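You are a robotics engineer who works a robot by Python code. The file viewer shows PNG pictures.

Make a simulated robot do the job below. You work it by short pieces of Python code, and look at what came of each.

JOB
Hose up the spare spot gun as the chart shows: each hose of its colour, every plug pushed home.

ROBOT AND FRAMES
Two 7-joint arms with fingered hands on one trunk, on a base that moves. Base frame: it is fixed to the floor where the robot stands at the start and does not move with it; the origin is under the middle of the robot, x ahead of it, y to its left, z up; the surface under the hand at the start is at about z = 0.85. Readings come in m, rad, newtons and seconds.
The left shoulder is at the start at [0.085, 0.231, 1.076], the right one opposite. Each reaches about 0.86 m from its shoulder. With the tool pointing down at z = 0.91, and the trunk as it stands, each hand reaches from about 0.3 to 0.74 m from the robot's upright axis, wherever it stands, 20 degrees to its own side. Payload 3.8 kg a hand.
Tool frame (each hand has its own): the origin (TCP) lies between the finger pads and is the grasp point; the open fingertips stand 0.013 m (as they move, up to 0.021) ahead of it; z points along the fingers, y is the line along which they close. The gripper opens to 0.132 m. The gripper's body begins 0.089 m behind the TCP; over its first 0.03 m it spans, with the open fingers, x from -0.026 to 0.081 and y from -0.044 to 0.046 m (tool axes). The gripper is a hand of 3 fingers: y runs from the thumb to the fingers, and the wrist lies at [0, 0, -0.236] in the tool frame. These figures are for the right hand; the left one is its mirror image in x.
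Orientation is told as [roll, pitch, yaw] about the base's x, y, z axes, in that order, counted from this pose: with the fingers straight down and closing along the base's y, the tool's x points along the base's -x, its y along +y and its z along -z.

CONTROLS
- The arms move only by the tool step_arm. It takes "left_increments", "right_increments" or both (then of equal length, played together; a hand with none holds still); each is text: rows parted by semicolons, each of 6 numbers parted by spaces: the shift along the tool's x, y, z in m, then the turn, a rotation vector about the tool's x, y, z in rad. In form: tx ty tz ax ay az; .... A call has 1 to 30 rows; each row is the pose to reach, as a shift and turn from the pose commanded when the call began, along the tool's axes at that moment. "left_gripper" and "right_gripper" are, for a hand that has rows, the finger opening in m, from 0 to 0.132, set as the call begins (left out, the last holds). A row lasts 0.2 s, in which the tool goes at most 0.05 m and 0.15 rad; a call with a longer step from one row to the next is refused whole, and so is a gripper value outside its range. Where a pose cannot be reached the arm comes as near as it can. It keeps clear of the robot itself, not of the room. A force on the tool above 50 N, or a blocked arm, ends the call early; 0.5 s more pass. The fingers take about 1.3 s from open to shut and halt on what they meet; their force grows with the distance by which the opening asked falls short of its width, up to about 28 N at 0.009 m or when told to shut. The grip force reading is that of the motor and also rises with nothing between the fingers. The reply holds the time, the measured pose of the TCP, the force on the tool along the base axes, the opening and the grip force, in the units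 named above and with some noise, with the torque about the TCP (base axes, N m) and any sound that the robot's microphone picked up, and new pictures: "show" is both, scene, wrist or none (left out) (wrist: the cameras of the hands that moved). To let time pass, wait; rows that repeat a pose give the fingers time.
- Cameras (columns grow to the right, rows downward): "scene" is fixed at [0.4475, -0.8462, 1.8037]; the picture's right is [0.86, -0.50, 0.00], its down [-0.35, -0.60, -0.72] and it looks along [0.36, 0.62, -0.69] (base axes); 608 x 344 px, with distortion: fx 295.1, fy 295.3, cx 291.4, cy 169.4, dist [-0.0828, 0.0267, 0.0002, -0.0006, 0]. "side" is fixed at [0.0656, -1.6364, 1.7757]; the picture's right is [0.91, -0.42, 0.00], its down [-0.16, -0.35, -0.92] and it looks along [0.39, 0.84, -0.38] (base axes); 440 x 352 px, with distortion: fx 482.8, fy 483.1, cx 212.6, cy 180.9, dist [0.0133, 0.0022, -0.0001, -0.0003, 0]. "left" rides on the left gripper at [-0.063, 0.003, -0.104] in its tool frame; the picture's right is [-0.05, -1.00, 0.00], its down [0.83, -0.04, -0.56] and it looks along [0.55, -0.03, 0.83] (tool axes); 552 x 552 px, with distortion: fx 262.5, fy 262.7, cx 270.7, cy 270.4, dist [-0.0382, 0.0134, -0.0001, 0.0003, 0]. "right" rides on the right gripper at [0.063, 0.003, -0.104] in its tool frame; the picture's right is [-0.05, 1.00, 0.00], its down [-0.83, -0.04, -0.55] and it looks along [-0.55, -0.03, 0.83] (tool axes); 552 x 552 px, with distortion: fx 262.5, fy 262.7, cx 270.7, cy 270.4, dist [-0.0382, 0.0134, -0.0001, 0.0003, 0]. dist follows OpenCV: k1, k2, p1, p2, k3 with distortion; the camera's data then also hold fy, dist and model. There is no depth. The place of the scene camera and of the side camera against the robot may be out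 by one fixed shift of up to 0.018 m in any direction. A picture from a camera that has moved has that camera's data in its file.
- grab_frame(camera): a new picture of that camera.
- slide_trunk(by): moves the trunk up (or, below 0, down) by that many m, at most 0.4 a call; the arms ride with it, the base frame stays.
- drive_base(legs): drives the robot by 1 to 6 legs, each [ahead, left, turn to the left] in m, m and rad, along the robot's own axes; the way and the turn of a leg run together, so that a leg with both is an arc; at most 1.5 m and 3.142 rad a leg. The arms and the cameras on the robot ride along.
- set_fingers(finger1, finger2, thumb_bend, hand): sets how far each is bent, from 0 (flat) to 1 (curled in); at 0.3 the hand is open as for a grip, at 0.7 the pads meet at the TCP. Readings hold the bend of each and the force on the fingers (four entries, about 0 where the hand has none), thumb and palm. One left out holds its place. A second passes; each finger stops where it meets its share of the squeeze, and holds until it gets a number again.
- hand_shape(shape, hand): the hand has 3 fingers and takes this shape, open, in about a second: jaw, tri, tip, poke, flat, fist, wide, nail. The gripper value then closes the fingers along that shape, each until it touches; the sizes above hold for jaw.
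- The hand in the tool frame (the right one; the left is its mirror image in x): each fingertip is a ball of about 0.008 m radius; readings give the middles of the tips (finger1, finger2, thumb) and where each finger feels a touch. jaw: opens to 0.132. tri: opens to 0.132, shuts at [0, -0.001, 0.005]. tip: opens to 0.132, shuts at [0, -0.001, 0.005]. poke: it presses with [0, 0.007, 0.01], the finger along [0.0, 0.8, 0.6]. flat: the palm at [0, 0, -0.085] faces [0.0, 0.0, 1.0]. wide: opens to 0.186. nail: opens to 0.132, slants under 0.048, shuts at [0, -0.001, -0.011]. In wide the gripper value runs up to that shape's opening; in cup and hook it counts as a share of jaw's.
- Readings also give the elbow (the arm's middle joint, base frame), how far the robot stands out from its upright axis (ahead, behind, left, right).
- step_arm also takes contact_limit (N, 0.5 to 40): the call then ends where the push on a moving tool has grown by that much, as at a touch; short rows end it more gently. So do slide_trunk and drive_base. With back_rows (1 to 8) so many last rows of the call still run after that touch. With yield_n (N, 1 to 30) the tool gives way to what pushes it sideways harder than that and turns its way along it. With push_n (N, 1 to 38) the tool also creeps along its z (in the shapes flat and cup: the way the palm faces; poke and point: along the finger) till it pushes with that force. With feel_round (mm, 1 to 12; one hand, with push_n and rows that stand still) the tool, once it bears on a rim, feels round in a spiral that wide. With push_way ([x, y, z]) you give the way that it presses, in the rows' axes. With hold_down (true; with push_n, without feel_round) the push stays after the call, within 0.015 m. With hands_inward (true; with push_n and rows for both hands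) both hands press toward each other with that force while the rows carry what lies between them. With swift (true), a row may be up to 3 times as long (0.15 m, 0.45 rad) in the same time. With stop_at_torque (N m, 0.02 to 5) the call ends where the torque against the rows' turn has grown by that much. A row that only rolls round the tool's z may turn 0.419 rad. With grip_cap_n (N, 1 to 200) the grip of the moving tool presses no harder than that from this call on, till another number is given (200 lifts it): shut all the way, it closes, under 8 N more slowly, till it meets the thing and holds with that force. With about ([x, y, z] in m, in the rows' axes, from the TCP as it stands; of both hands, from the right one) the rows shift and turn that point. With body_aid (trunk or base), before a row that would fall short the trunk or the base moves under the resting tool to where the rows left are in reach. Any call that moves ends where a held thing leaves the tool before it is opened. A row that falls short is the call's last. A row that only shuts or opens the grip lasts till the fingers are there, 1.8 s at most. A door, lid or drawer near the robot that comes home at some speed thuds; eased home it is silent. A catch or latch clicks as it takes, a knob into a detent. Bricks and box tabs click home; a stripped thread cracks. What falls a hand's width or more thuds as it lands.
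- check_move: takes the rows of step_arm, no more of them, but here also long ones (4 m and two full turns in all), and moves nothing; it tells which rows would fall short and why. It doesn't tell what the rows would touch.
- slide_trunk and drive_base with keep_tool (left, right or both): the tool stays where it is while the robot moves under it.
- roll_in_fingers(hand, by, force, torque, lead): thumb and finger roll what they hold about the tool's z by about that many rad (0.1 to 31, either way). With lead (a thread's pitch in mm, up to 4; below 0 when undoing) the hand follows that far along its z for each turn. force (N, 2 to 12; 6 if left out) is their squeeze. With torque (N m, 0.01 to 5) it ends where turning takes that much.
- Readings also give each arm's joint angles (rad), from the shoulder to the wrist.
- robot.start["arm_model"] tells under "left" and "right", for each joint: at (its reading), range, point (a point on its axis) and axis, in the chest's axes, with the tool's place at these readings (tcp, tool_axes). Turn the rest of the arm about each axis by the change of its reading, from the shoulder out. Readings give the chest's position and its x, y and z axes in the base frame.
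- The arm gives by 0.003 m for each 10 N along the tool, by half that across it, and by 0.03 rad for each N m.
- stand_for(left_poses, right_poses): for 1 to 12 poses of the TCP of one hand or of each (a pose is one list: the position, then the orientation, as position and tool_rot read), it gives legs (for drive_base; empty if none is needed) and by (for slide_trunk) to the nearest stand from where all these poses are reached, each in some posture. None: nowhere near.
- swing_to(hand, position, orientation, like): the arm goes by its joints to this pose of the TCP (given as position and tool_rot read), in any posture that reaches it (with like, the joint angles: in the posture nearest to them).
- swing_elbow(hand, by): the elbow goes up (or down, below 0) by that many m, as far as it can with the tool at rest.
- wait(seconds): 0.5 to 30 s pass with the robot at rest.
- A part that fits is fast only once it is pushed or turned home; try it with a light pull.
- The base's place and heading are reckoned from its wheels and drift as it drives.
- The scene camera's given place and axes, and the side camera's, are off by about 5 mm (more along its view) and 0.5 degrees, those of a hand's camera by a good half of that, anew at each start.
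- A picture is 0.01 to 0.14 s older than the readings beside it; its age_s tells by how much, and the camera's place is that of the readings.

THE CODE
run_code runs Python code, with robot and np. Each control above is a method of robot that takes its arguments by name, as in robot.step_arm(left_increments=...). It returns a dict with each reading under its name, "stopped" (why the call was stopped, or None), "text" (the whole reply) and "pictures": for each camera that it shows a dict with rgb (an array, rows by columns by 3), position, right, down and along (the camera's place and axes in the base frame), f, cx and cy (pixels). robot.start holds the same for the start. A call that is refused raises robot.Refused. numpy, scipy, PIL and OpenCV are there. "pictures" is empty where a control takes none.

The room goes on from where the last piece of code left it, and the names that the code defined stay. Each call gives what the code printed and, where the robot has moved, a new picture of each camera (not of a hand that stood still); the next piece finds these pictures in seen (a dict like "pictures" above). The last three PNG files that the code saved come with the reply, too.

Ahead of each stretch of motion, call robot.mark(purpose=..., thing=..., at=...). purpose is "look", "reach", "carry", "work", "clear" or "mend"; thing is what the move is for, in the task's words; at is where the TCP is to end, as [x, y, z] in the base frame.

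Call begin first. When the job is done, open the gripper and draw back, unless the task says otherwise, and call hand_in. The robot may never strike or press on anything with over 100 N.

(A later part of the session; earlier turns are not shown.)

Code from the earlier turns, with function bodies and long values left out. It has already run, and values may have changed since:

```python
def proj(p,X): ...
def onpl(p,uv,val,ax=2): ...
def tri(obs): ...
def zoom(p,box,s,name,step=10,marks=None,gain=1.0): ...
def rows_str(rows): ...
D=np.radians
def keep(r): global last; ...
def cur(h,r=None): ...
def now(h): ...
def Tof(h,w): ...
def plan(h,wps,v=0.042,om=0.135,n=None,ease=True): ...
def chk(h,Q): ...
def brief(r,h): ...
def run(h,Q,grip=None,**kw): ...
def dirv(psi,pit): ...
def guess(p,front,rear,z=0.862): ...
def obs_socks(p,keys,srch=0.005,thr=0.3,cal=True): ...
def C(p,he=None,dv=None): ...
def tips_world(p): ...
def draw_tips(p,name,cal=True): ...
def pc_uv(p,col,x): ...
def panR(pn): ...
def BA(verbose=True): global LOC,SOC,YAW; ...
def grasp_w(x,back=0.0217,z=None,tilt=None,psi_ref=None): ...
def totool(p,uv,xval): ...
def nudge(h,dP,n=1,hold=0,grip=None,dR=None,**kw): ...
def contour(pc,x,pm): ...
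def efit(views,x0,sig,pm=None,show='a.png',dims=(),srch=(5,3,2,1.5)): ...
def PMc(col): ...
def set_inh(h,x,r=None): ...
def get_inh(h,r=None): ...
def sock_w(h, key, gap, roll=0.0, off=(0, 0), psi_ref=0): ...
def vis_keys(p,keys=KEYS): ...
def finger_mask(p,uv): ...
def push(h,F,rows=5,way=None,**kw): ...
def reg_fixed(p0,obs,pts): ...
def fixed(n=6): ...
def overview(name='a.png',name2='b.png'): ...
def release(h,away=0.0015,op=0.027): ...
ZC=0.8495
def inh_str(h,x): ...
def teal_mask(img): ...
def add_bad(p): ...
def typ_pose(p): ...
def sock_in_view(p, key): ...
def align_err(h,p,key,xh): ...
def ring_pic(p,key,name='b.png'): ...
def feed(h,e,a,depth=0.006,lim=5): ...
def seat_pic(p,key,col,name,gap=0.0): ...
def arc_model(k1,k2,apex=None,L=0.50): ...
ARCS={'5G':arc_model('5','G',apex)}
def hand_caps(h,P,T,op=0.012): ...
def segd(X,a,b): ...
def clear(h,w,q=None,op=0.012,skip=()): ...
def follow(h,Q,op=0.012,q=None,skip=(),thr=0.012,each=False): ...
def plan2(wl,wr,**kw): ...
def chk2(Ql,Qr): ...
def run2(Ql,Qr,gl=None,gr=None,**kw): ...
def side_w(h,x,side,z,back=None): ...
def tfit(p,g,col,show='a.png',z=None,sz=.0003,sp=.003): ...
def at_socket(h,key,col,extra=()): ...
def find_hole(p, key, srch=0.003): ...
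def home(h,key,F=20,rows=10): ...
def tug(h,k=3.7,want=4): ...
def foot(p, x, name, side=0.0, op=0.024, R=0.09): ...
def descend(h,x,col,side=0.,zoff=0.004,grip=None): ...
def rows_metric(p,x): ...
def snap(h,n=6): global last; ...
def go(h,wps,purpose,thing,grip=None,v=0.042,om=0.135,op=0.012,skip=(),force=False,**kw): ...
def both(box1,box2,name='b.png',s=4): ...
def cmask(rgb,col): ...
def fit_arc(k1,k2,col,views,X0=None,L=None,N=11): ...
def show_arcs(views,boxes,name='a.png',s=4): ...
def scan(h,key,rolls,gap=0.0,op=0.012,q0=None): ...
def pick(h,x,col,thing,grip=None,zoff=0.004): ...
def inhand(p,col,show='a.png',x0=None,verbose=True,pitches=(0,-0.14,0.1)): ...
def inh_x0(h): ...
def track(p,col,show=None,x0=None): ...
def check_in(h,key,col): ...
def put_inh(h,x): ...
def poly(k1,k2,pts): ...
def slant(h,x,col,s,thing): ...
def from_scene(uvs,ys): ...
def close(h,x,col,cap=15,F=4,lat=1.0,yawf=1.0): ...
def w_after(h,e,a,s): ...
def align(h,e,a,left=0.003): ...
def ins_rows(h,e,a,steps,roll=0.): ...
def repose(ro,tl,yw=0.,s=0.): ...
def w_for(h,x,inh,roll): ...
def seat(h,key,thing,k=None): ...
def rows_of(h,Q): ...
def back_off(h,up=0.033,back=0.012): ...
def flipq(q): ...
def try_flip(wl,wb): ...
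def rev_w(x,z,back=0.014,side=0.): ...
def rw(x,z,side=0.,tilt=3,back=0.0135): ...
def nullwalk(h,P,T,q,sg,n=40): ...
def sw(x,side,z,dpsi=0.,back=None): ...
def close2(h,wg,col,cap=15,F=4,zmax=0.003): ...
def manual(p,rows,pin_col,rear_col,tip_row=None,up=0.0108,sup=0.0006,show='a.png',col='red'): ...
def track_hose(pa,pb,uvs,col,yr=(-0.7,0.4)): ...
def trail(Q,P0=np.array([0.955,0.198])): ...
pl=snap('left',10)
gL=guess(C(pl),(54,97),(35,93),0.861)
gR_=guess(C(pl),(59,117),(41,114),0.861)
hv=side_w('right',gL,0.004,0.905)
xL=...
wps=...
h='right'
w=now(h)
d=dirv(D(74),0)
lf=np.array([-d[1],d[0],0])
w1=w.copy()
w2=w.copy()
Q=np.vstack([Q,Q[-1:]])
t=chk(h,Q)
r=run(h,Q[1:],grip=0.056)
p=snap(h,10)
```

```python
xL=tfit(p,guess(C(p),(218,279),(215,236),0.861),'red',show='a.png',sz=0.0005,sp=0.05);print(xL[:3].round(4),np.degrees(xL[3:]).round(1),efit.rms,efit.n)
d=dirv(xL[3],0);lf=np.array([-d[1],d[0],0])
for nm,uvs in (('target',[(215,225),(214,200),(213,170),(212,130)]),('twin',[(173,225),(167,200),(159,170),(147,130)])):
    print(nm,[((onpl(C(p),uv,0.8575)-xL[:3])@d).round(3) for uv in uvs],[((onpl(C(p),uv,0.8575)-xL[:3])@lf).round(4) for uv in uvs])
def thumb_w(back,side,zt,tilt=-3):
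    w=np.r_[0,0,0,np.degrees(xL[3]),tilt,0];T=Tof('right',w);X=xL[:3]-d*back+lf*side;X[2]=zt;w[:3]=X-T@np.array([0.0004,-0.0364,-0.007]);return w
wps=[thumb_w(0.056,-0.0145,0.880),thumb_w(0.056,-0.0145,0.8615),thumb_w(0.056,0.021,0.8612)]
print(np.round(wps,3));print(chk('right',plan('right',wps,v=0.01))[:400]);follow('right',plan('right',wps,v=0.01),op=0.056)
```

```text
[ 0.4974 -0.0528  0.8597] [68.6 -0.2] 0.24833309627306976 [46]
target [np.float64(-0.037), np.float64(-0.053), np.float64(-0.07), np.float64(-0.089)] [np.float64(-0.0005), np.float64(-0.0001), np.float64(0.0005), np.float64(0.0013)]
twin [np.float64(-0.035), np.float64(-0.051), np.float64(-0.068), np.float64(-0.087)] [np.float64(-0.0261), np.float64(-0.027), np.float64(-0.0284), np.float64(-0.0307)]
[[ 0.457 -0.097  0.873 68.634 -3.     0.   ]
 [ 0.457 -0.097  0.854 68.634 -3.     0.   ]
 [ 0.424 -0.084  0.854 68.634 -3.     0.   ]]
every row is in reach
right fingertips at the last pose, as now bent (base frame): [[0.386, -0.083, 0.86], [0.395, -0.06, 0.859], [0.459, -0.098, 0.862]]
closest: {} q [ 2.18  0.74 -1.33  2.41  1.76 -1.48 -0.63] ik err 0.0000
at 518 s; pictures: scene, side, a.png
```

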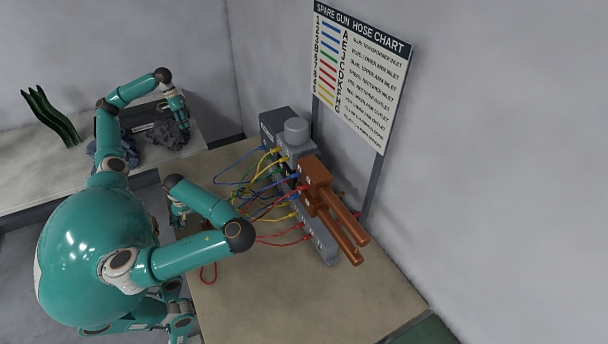

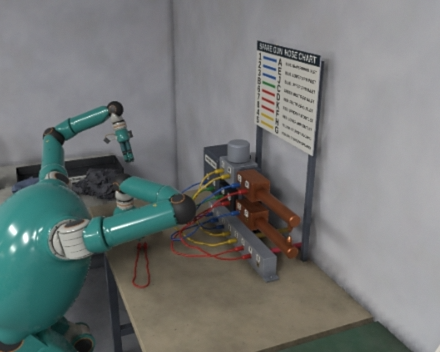

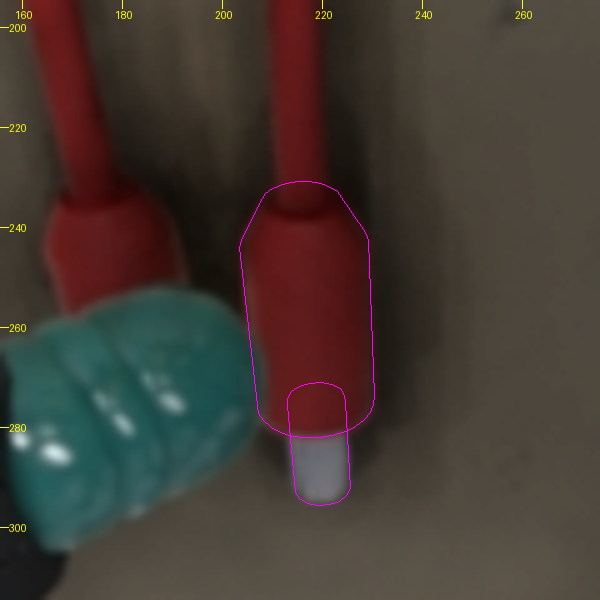

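```python
def thumb_w(back,side,zt,tilt=-1,roll=2.5):
    w=np.r_[0,0,0,np.degrees(xL[3]),tilt,roll];T=Tof('right',w);X=xL[:3]-d*back+lf*side;X[2]=zt;w[:3]=X-T@np.array([0.0004,-0.0364,-0.007]);return w
h='right'
robot.mark(purpose='mend',thing='red hose plugs lying too close together',at=[float(v) for v in thumb_w(0.056,0.022,0.861)[:3]])
r=run(h,plan(h,[thumb_w(0.056,-0.0132,0.882),thumb_w(0.056,-0.0132,0.8635)],v=0.012))
dn=list(map(float,cur(h)[1].T@np.array([0,0,-1.])))
r=nudge(h,[0,0,0],n=4,push_n=2,push_way=dn);print(r.get(h+'_touch'))
p=snap(h,4);P_,T_=cur(h);tip=P_+T_@np.array(r['right_fingertips'][2]);print('thumb tip',tip.round(4),'side',(tip-xL[:3])@lf)
zoom(p,(100,160,400,400),4,'c.png',step=20,gain=1.8)
```

```text
right t 519.1 pos [ 0.4554 -0.0992  0.858 ] ang [68.3 -1.3  2.7] F [0.4, 0.9, 0.3] w 0.0564 gf 0.0 ff [0.0, 0.0, 0.0, 0.0, 0.0, 0.0] q [ 2.12  0.88 -1.3   2.37  1.78 -1.48 -0.8 ]  
   > right joints allow a turn about the tool's z of: [3.84, -2.269]
right t 520.1 pos [ 0.4557 -0.0981  0.856 ] ang [68.3 -1.3  2.4] F [-0.5, 0.7, -0.4] w 0.0564 gf 0.1 ff [0.1, 0.1, 0.0, 0.0, 0.0, 0.1] q [ 2.12  0.88 -1.3   2.37  1.77 -1.48 -0.8 ]  
   > right joints allow a turn about the tool's z of: [3.84, -2.269]
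None
thumb tip [ 0.4897 -0.1125  0.8624] side -0.014529537148264398
at 520 s; pictures: scene, right, side, c.png
```

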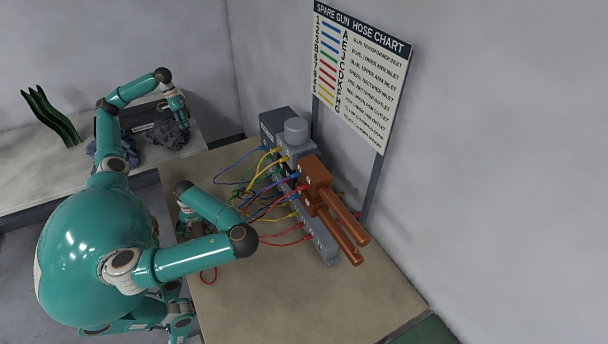

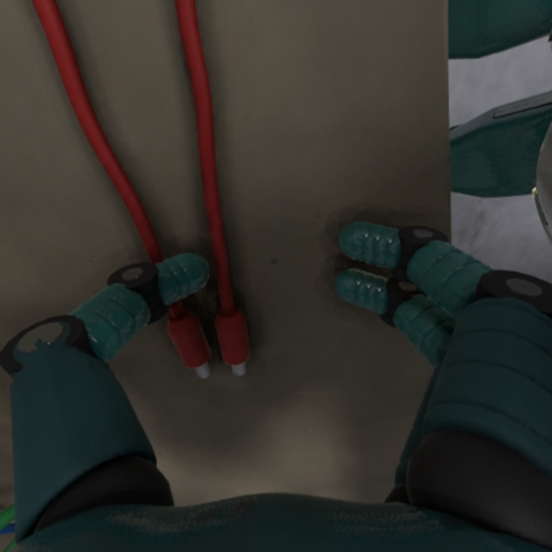

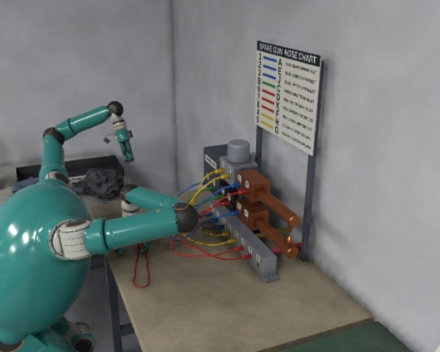

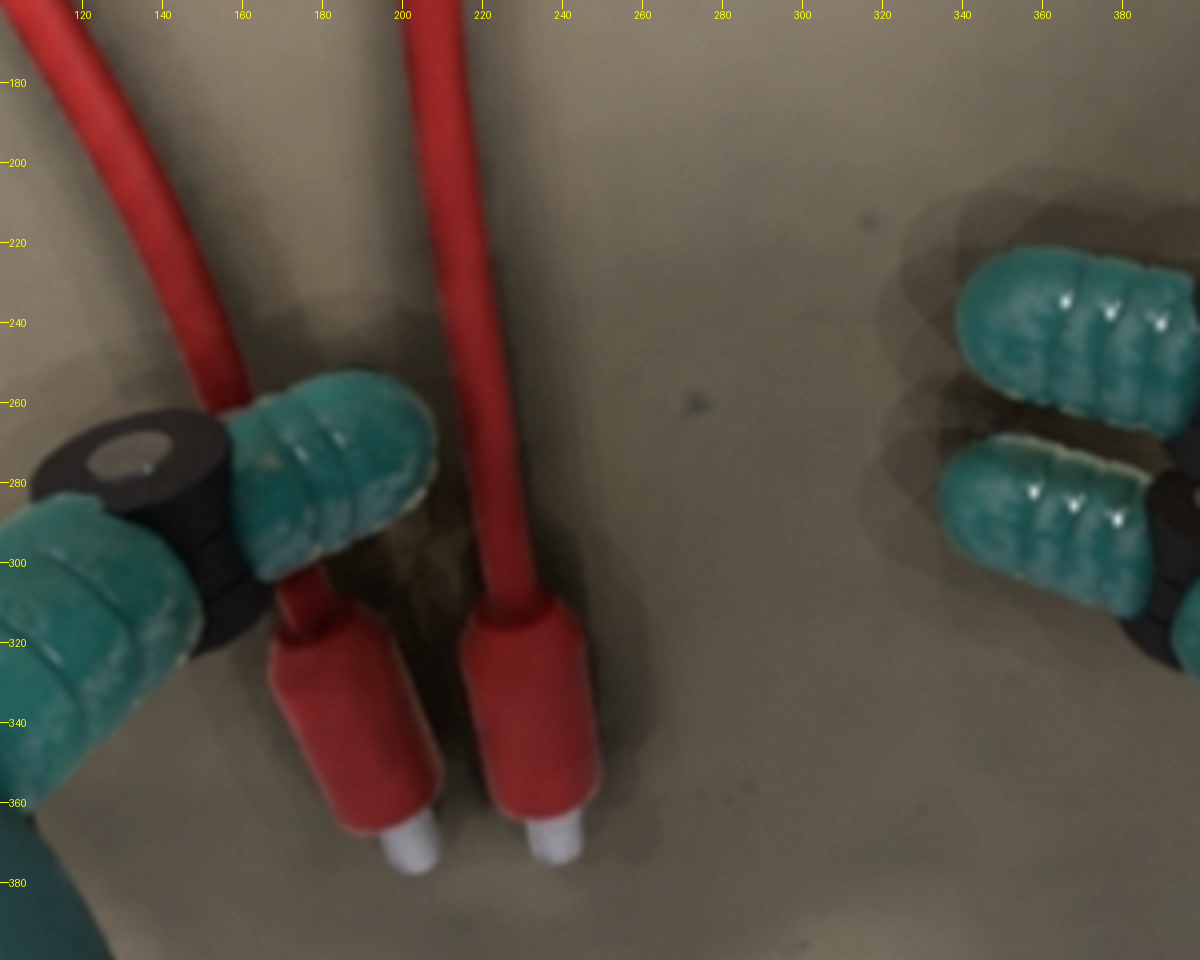

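```python
P_,T_=cur(h);dn=list(map(float,T_.T@np.array([0,0,-1.])))
sh=[np.array([0,0,-0.0025]),np.array([0,0,-0.0025])]+[np.array([0,0,-0.0025])+lf*s for s in (0.004,0.010,0.018,0.026,0.034,0.040)]
rows=[np.r_[T_.T@s,0,0,0] for s in sh]
t=robot.check_move(right_increments=rows_str(rows))['text'];print(t[:200])
r=keep(robot.step_arm(right_increments=rows_str(rows),push_n=2,push_way=dn));brief(r,h);print(r.get(h+'_touch'))
p=snap(h,6);zoom(p,(40,160,400,400),4,'c.png',step=20,gain=1.8)
```

```text
every row is in reach
right fingertips at the last pose, as now bent (base frame): [[0.381, -0.081, 0.861], [0.39, -0.059, 0.86], [0.453, -0.097, 0.859]]
right t 522.1 pos [ 0.4193 -0.0835  0.8568] ang [68.3 -1.1  2.3] F [0.5, -0.8, 2.5] w 0.0559 gf 0.0 ff [0.0, 0.1, 0.0, 0.1, 2.6, 0.0] q [ 2.15  0.77 -1.3   2.43  1.76 -1.47 -0.63]  
   > right joints allow a turn about the tool's z of: [4.014, -2.443]
[None, None, [-0.0057, -0.0348, 0.0038]]
at 522 s; pictures: scene, right, side, c.png
```

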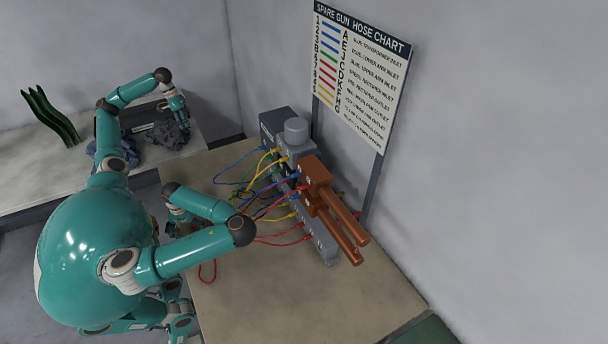

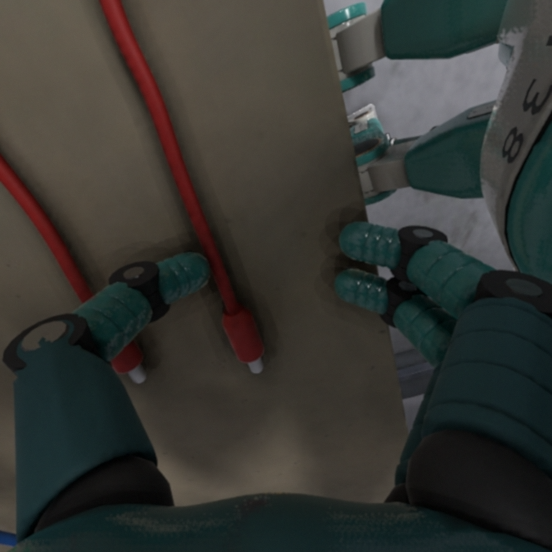

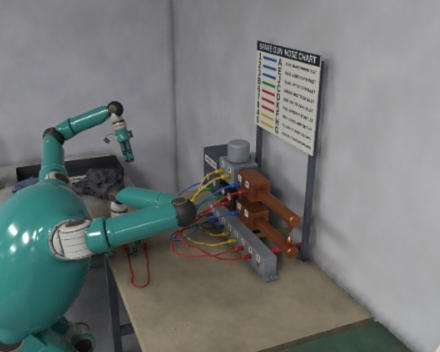

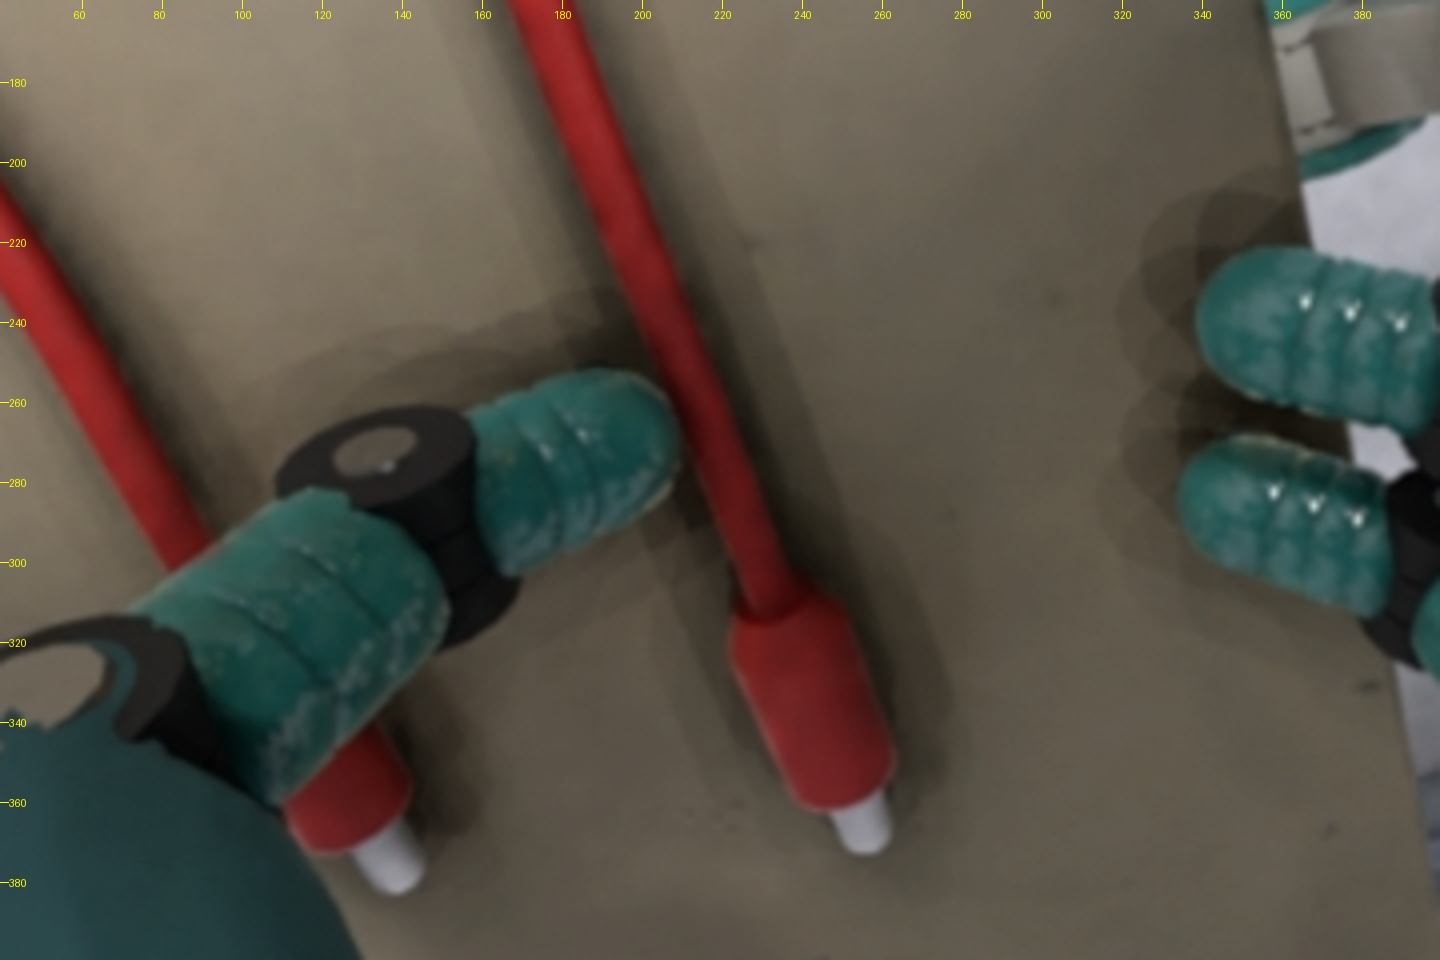

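```python
p=snap('right',8)
from PIL import Image
Image.fromarray(p['rgb'].astype(np.uint8)).resize((1104,1104)).save('c.png')
x=tfit(p,guess(C(p),(248,358),(234,311),0.861),'red',sz=0.0005,sp=0.05)
print(x,np.degrees(x[3:]),efit.rms,efit.n,now('right'))
```

```text
[ 0.4533 -0.037   0.8602  1.3638 -0.0293] [78.1399 -1.676 ] 0.27567456737844326 [59] [ 0.419  -0.0825  0.8564 68.3069 -1.1469  2.3487]
at 522 s; pictures: c.png, a.png
```

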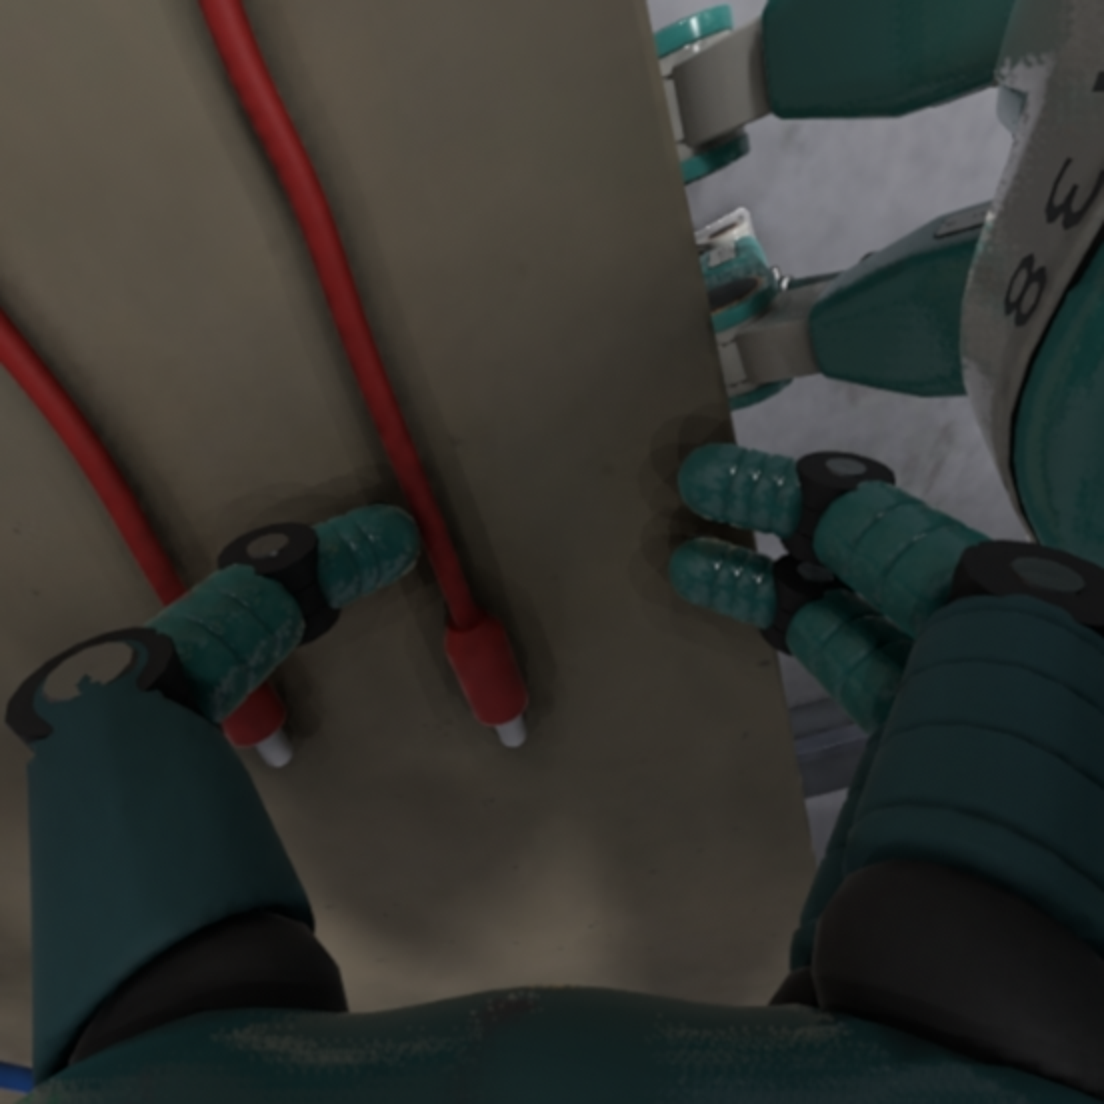

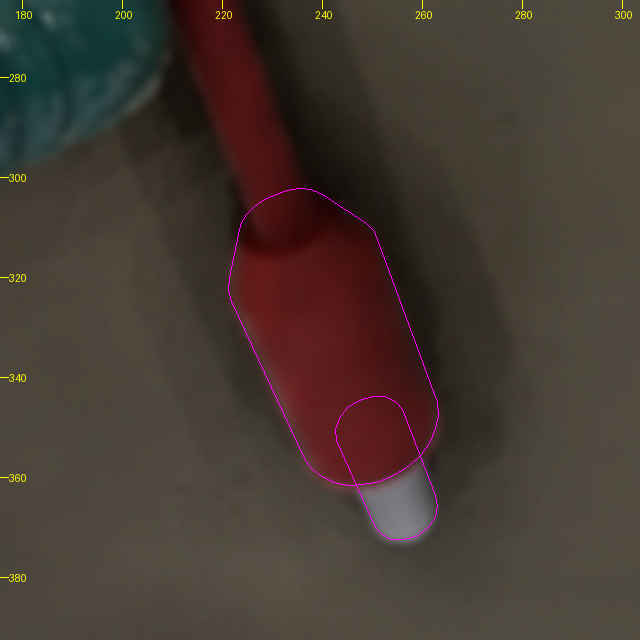

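```python
w0=now('right');wg=side_w('right',x,0,ZC+0.004);print(wg)
w1=w0.copy();w1[2]+=0.02;w1[4]+=1
wh=wg.copy();wh[2]=0.893
r=go('right',[w1,wh],'reach','last red hose plug',v=0.02,op=0.056)
p=snap('right');x=tfit(p,x,'red',sz=0.0005,sp=0.05);print(x,np.degrees(x[3:]),efit.rms,efit.n,now('right'))
```

```text
[ 0.4498 -0.0538  0.8535 78.1399 10.      0.    ]
closest: {} q [ 2.15  0.84 -1.19  2.41  1.72 -1.42 -0.87] ik err 0.0000
right t 523.8 pos [ 0.4499 -0.0556  0.8925] ang [78.2  9.6  0.1] F [0.1, -0.5, -0.7] w 0.056 gf 0.1 ff [0.0, 0.1, 0.0, 0.0, 0.0, 0.0] q [ 2.15  0.84 -1.18  2.41  1.72 -1.43 -0.87]  
   > right joints allow a turn about the tool's z of: [3.84, -2.094]
[ 0.4519 -0.0371  0.8597  1.383   0.0066] [79.2375  0.3798] 0.2133909053044938 [57] [ 0.4494 -0.0546  0.892  78.1706  9.6257  0.113 ]
at 524 s; pictures: scene, right, side, a.png
```

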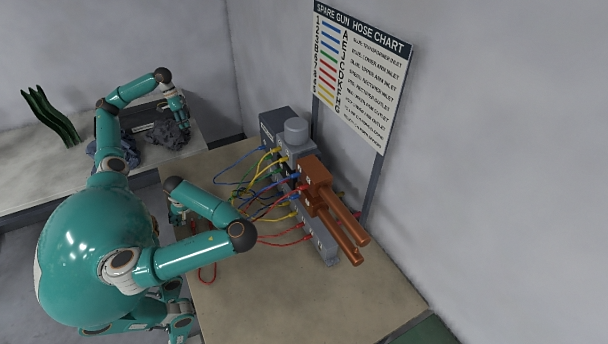

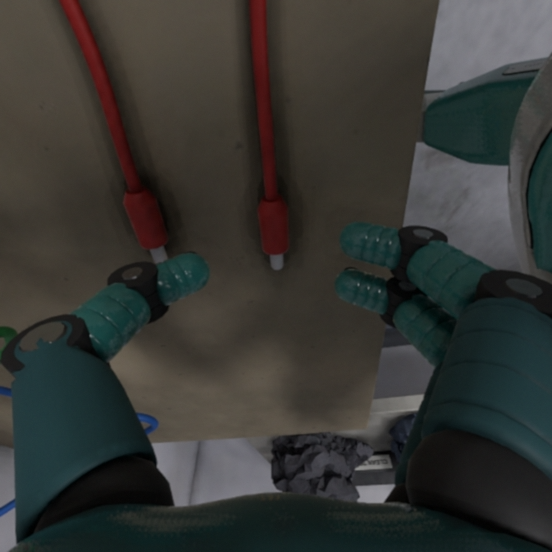

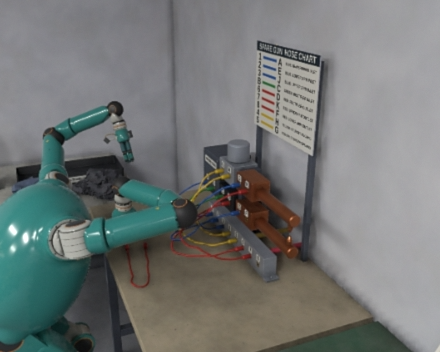

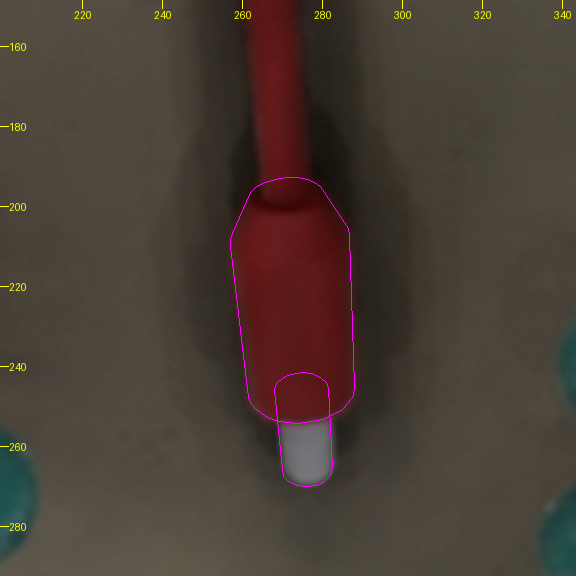

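```python
x,p=pick('right',x,'red','last red hose plug',grip=0.024)
print(now('right'))
```

```text
right t 525.1 pos [ 0.4483 -0.054   0.8516] ang [79.4 10.1  0.3] F [0.8, 0.6, 0.1] w 0.0241 gf 0.1 ff [0.0, 0.0, 0.0, 0.1, 0.0, 0.0] q [ 2.06  0.82 -1.26  2.44  1.58 -1.4  -0.87]  
   > right joints allow a turn about the tool's z of: [3.84, -2.094]
ahead 0.0157 side 0.0002 up 0.0075 yaw -0.1 pitch -2.4 0.2914997740209467 [59]
right t 526.1 pos [ 0.4487 -0.0549  0.8491] ang [79.4 10.1  0.3] F [-0.5, -0.5, 2.9] w 0.0233 gf 0.0 ff [3.1, 0.0, 0.0, 0.1, 0.0, 0.0] q [ 2.06  0.82 -1.26  2.44  1.57 -1.4  -0.86]  
   > right joints allow a turn about the tool's z of: [3.84, -2.094]
[[0.0158, 0.0138, -0.0045], None, None]
right t 527.8 pos [ 0.4481 -0.0548  0.8489] ang [79.4 10.   0.3] F [0.2, 0.5, 3.1] w 0.0108 gf 14.8 ff [9.4, 4.7, 0.0, 0.0, 11.3, 0.0] q [ 2.05  0.82 -1.26  2.44  1.56 -1.4  -0.86]  
   > right joints allow a turn about the tool's z of: [3.84, -2.094]
z 0.8490 [[0.0113, 0.0072, -0.0091], [-0.0119, 0.0069, -0.0111], [0.0, -0.0087, -0.0126]] [[0.0123, 0.0096, -0.0115], [-0.0124, 0.0133, -0.0113], [0.0004, -0.0155, -0.0131]]
in hand: ahead 0.0178 side -0.0001 up 0.0114 yaw 0.7 pitch -0.4 rms 0.32 [36]
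rows [316.9 277.9 260.7]
[ 0.4477 -0.0554  0.8475 79.3569  9.9696  0.3386]
at 528 s; pictures: scene, right, side, a.png, b.png
```

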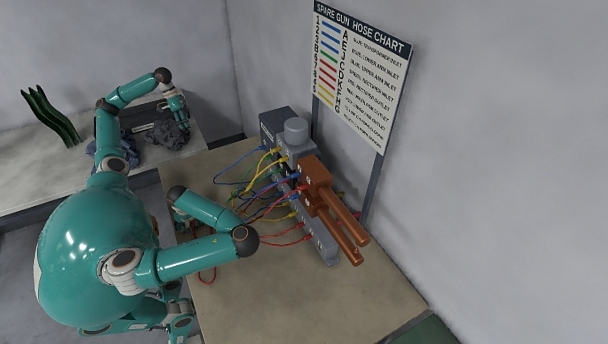

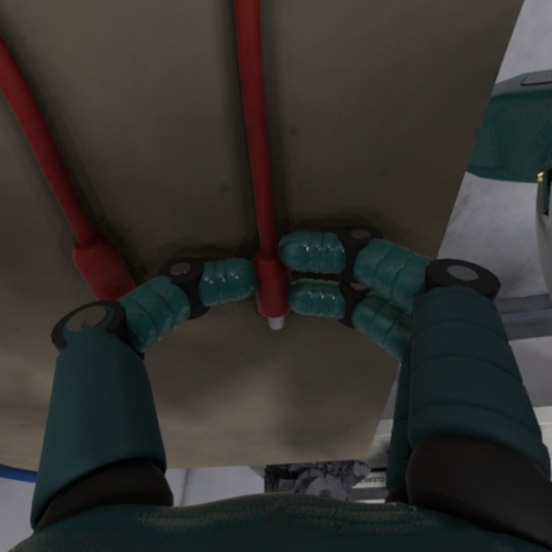

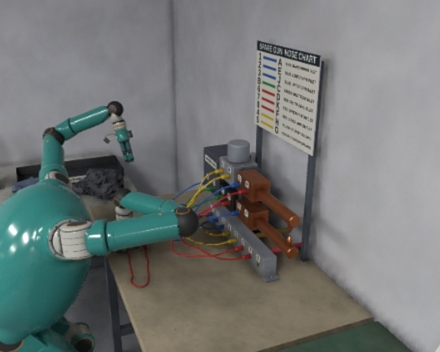

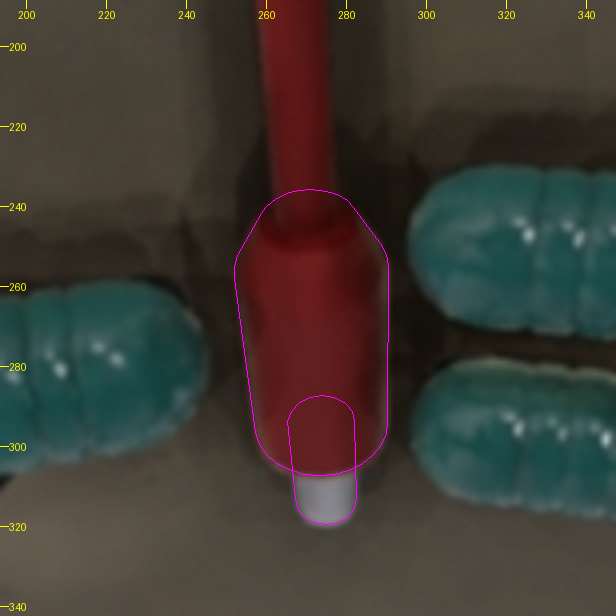

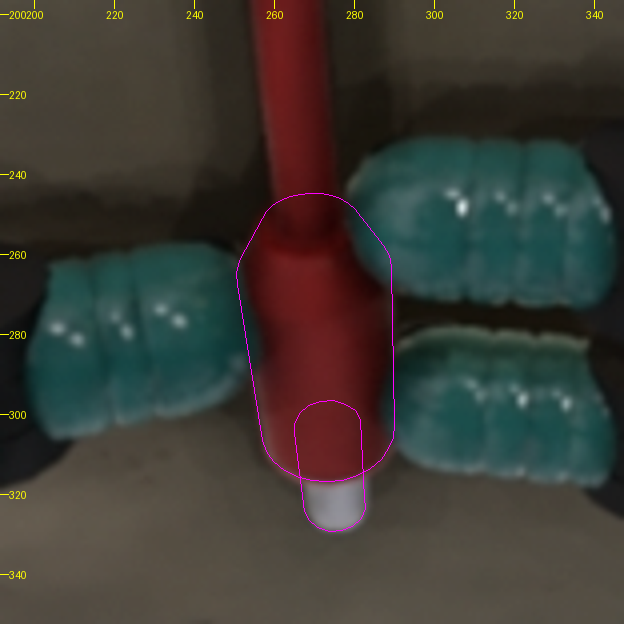

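```python
for k,v in ARCS.items():
    v=np.array(v);print(k,v.shape, v[np.argmin(v[:,0])].round(3))
wps=[(0.448,-0.056,0.875,79,11,0),(0.45,-0.08,0.98,72,25,2),(0.465,-0.13,1.13,55,42,6),(0.495,-0.21,1.29,38,60,8),(0.535,-0.33,1.40,30,70,2),(0.585,-0.45,1.405,25,71,0)]
Q=plan('right',wps);print(len(Q));print(chk('right',Q));follow('right',Q)
```

```text
5G (70, 3) [ 0.603 -0.14   0.977]
6D (70, 3) [ 0.575 -0.199  0.921]
4H (70, 3) [ 0.625 -0.084  0.98 ]
3J (70, 3) [ 0.642 -0.102  0.975]
2E (70, 3) [ 0.593 -0.177  0.941]
BC (70, 3) [ 0.606 -0.071  0.931]
1A (70, 3) [0.586 0.05  0.926]
7K (70, 3) [ 0.579 -0.282  0.993]
20
every row is in reach
right fingertips at the last pose, as now bent (base frame): [[0.565, -0.45, 1.396], [0.571, -0.444, 1.419], [0.578, -0.471, 1.408]]
closest: {'7K': (0.007, 'upper', 2)} q [ 2.24  1.53 -0.02  1.4   1.54 -1.94 -1.44] ik err 0.0000
at 528 s; pictures: scene, side
```

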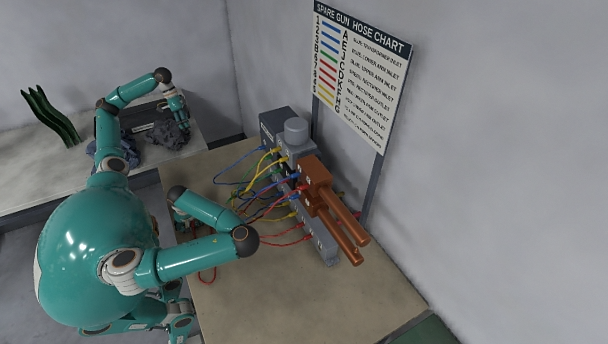

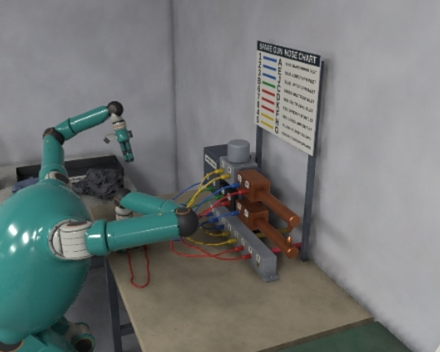

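```python
r=go('right',wps,'carry','last red hose, to port F',v=0.036)
r=keep(robot.wait(seconds=0.5))
p=snap('right');xh=inhand(p,'red');print(now('right'))
a_,b_=both((170,110,370,330),(110,100,320,330),'b.png',3)
```

```text
closest: {} q [ 2.24  1.53 -0.02  1.4   1.54 -1.94 -1.44] ik err 0.0000
right t 533.2 pos [ 0.5858 -0.4517  1.4052] ang [24.9 71.6 -0.1] F [-0.5, 0.5, -1.3] w 0.0085 gf 10.4 ff [5.1, 4.2, 0.0, 0.1, 9.4, 0.0] q [ 2.29  1.69 -0.26  1.41  1.73 -1.76 -1.45]  
   > right joints allow a turn about the tool's z of: [4.363, -1.571]
in hand: ahead 0.0198 side 0.0002 up 0.0112 yaw -0.6 pitch 9.7 rms 0.28 [35]
[ 0.5839 -0.4508  1.4046 24.8723 71.5052 -0.0364]
at 538 s; pictures: scene, right, side, a.png, b.png
```

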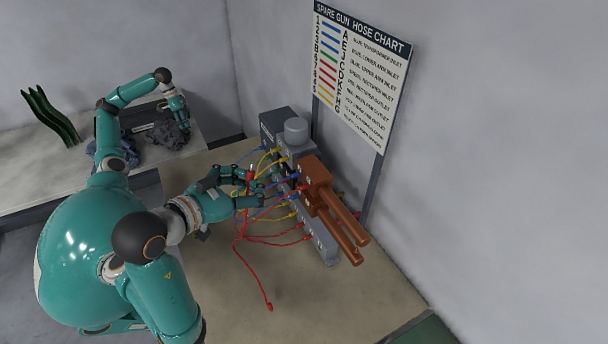

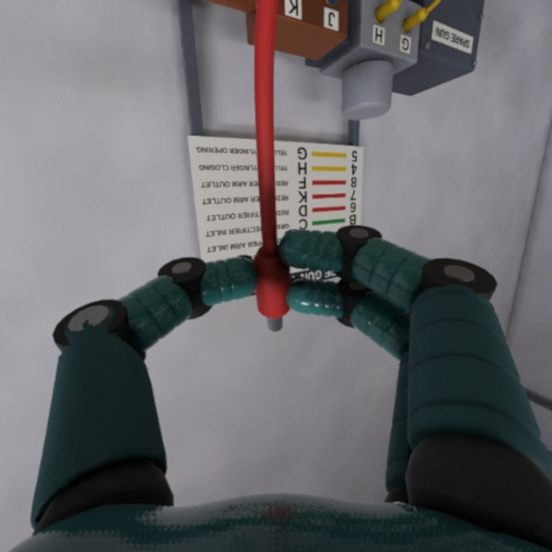

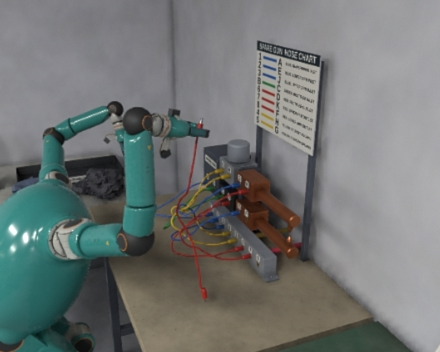

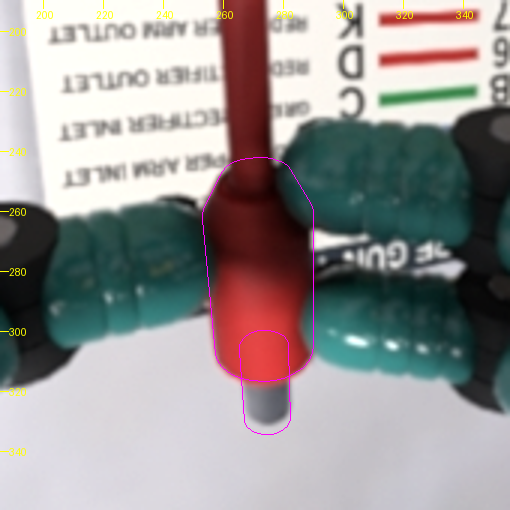

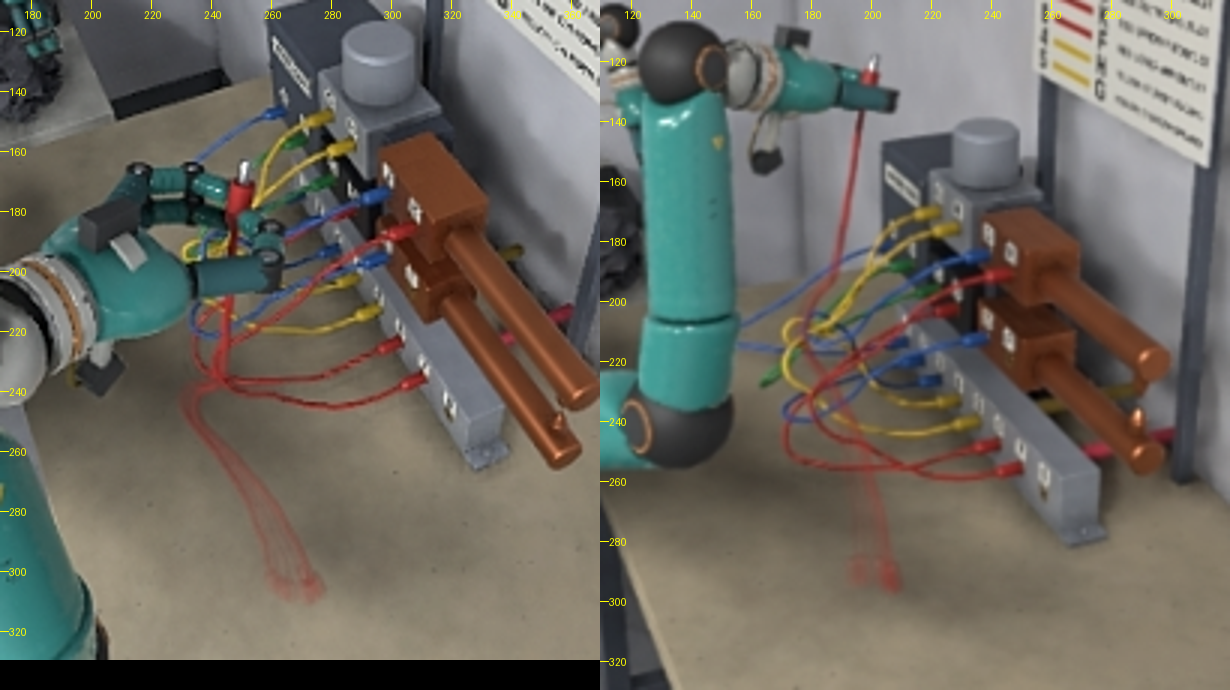

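```python
print(tri([(a_,(269,305)),(b_,(202,294))]), tri([(a_,(233,243)),(b_,(179,206))]))
xh=manual(p,[317,278,260.5],274.5,272,330,up=0.0112)
scan('right','F',[25,32,38,42,48],gap=0.0)
scan('right','F',[42],gap=0.028)
```

```text
(array([ 0.5625, -0.5004,  0.904 ]), [array([-0.2, -0. ]), array([0.1, 0. ])]) (array([ 0.5221, -0.4224,  1.1768]), [array([1.2, 0. ]), array([-1. , -0.2])])
in hand [18.6  0.5 11.3 -0.9  0.3] res [ 0.2 -0.5  0.4 -0.   0.   0.1 -0.2]
F 25 [ 0.801 -0.299  1.001 -2.339 10.146 25.   ] e0.000 [ 2.    1.26 -1.05  1.23  1.91 -1.52 -0.99] {'7K': (0.0, 'palm'), 'pE': (0.018, 'mid'), 'pK': (-0.004, 'palm'), 'panel': (0.0, 'tip')}
F 32 [ 0.801 -0.297  1.002 -2.269 10.292 32.   ] e0.000 [ 1.91  1.28 -0.96  1.23  1.98 -1.48 -1.02] {'7K': (0.01, 'palm'), 'pK': (0.006, 'palm'), 'panel': (0.0, 'tip')}
F 38 [ 0.801 -0.296  1.003 -2.187 10.436 38.   ] e0.000 [ 1.81  1.28 -0.83  1.22  2.01 -1.47 -1.04] {'7K': (0.018, 'prox'), 'pK': (0.013, 'prox'), 'panel': (0.0, 'tip')}
F 42 [ 0.801 -0.296  1.003 -2.116 10.546 42.   ] e0.000 [ 1.74  1.27 -0.74  1.21  2.03 -1.46 -1.05] {'pK': (0.016, 'prox'), 'panel': (0.0, 'tip')}
F 48 [ 0.801 -0.295  1.004 -1.979 10.74  48.   ] e0.000 [ 1.64  1.25 -0.61  1.2   2.06 -1.45 -1.07] {'panel': (0.0, 'tip')}
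F 42 [ 0.773 -0.294  1.003 -2.116 10.546 42.   ] e0.000 [ 1.63  1.32 -0.61  1.37  2.01 -1.45 -0.97] {'7K': (0.011, 'prox')}
at 538 s; pictures: a.png
```

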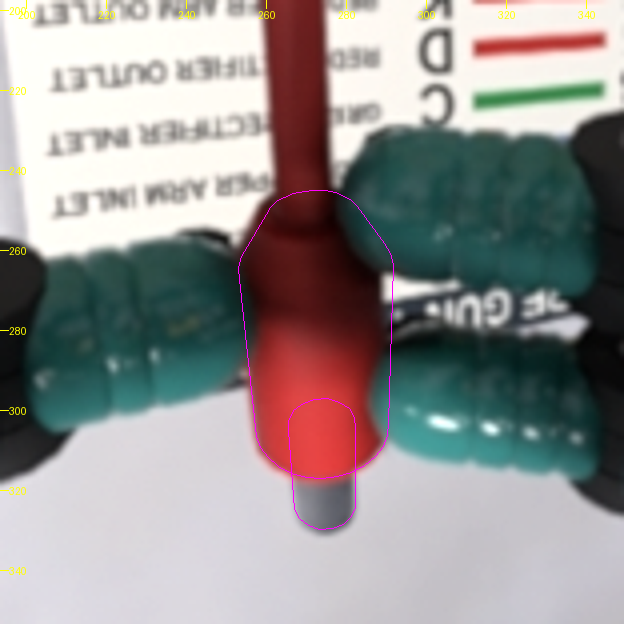

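```python
wF=sock_w('right','F',0.028,44);print(wF)
wps=[(0.608,-0.46,1.35,24,68,0),(0.65,-0.445,1.255,18,52,4),(0.705,-0.41,1.125,9,28,22),(0.75,-0.35,1.03,1,14,39),wF]
Q=plan('right',wps,v=0.032);print(len(Q));print(chk('right',Q));follow('right',Q,each=True,thr=0.03)
```

```text
[ 0.7734 -0.2938  1.0033 -2.0749 10.6062 44.    ]
17
every row is in reach
right fingertips at the last pose, as now bent (base frame): [[0.758, -0.293, 1.014], [0.781, -0.295, 1.02], [0.768, -0.314, 1.0]]
0 [ 0.591 -0.455  1.388 24.763 70.83  -0.033] {}
1 [ 0.604 -0.46   1.36  24.23  68.837 -0.011] {}
2 [ 0.616 -0.459  1.331 23.286 65.795  0.238] {}
3 [ 0.629 -0.455  1.303 21.516 61.079  1.255] {}
4 [ 0.641 -0.449  1.275 19.404 55.664  2.781] {}
5 [ 0.654 -0.443  1.247 17.441 50.488  4.607] {}
6 [ 0.666 -0.437  1.218 15.568 45.229  7.526] {}
7 [ 0.677 -0.431  1.19  13.669 39.821 11.445] {}
8 [ 0.689 -0.423  1.162 11.728 34.521 15.906] {}
9 [ 0.701 -0.414  1.135  9.73  29.603 20.452] {}
10 [ 0.713 -0.403  1.108  7.668 25.272 24.825] {}
11 [ 0.724 -0.39   1.082  5.58  21.307 29.42 ] {}
12 [ 0.735 -0.374  1.057  3.504 17.713 33.974] {}
13 [ 0.747 -0.356  1.035  1.497 14.66  38.084] {}
14 [ 0.759 -0.332  1.018 -0.237 12.459 41.158] {'7K': (np.float64(0.016), 'prox'), 'pK': (np.float64(0.03), 'prox')}
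15 [ 0.769 -0.305  1.007 -1.598 10.996 43.332] {'7K': (np.float64(0.012), 'prox'), 'pK': (np.float64(0.025), 'prox')}
16 [ 0.773 -0.294  1.003 -2.075 10.606 44.   ] {'7K': (np.float64(0.012), 'prox'), 'pK': (np.float64(0.023), 'prox'), 'panel': (np.float64(0.028), 'tip')}
closest: {'7K': (0.012, 'prox', 15), 'pK': (0.023, 'prox', 16), 'panel': (0.028, 'tip', 16)} q [ 1.55  1.27 -0.48  1.36  1.97 -1.49 -0.95] ik err 0.0002
at 542 s; pictures: scene, side
```

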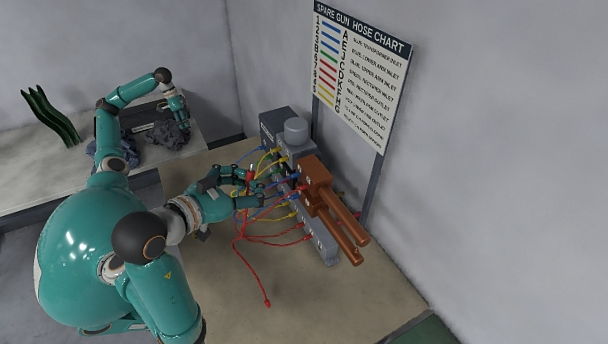

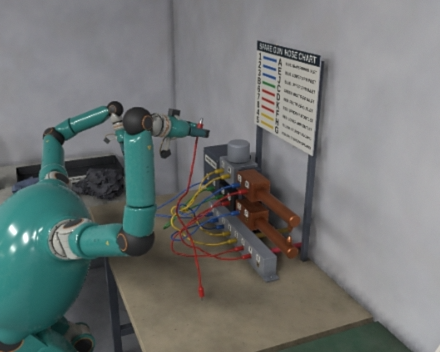

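```python
r=go('right',wps,'carry','last red hose plug to port F',v=0.032)
p,e,a=at_socket('right','F','red')
zoom(p,(200,220,340,390),6,'b.png',gain=1.4);print(now('right'))
```

```text
closest: {} q [ 1.55  1.27 -0.48  1.36  1.97 -1.49 -0.95] ik err 0.0002
right t 545.6 pos [ 0.7706 -0.2952  1.0019] ang [-2.4  9.9 44.2] F [0.1, -1.4, -0.1] w 0.0082 gf 10.8 ff [5.1, 3.9, 0.0, 0.1, 9.4, 0.1] q [ 1.57  1.31 -0.56  1.38  2.03 -1.45 -0.97]  
   > right joints allow a turn about the tool's z of: [4.189, -2.094]
in hand: ahead 0.0198 side -0.0001 up 0.0087 yaw 0.4 pitch 1.5 rms 0.15 [29]
8 [-0.1  0.5] 0.03  | 
hole [278.3 341.6] 0.05 vs [278.7 342.5]
err [ 0.0147 -0.0014  0.0034] [-0.198  -1.2475]
[ 0.7696 -0.2937  1.0017 -2.4346  9.9346 44.2007]
at 546 s; pictures: scene, right, side, a.png, b.png
```

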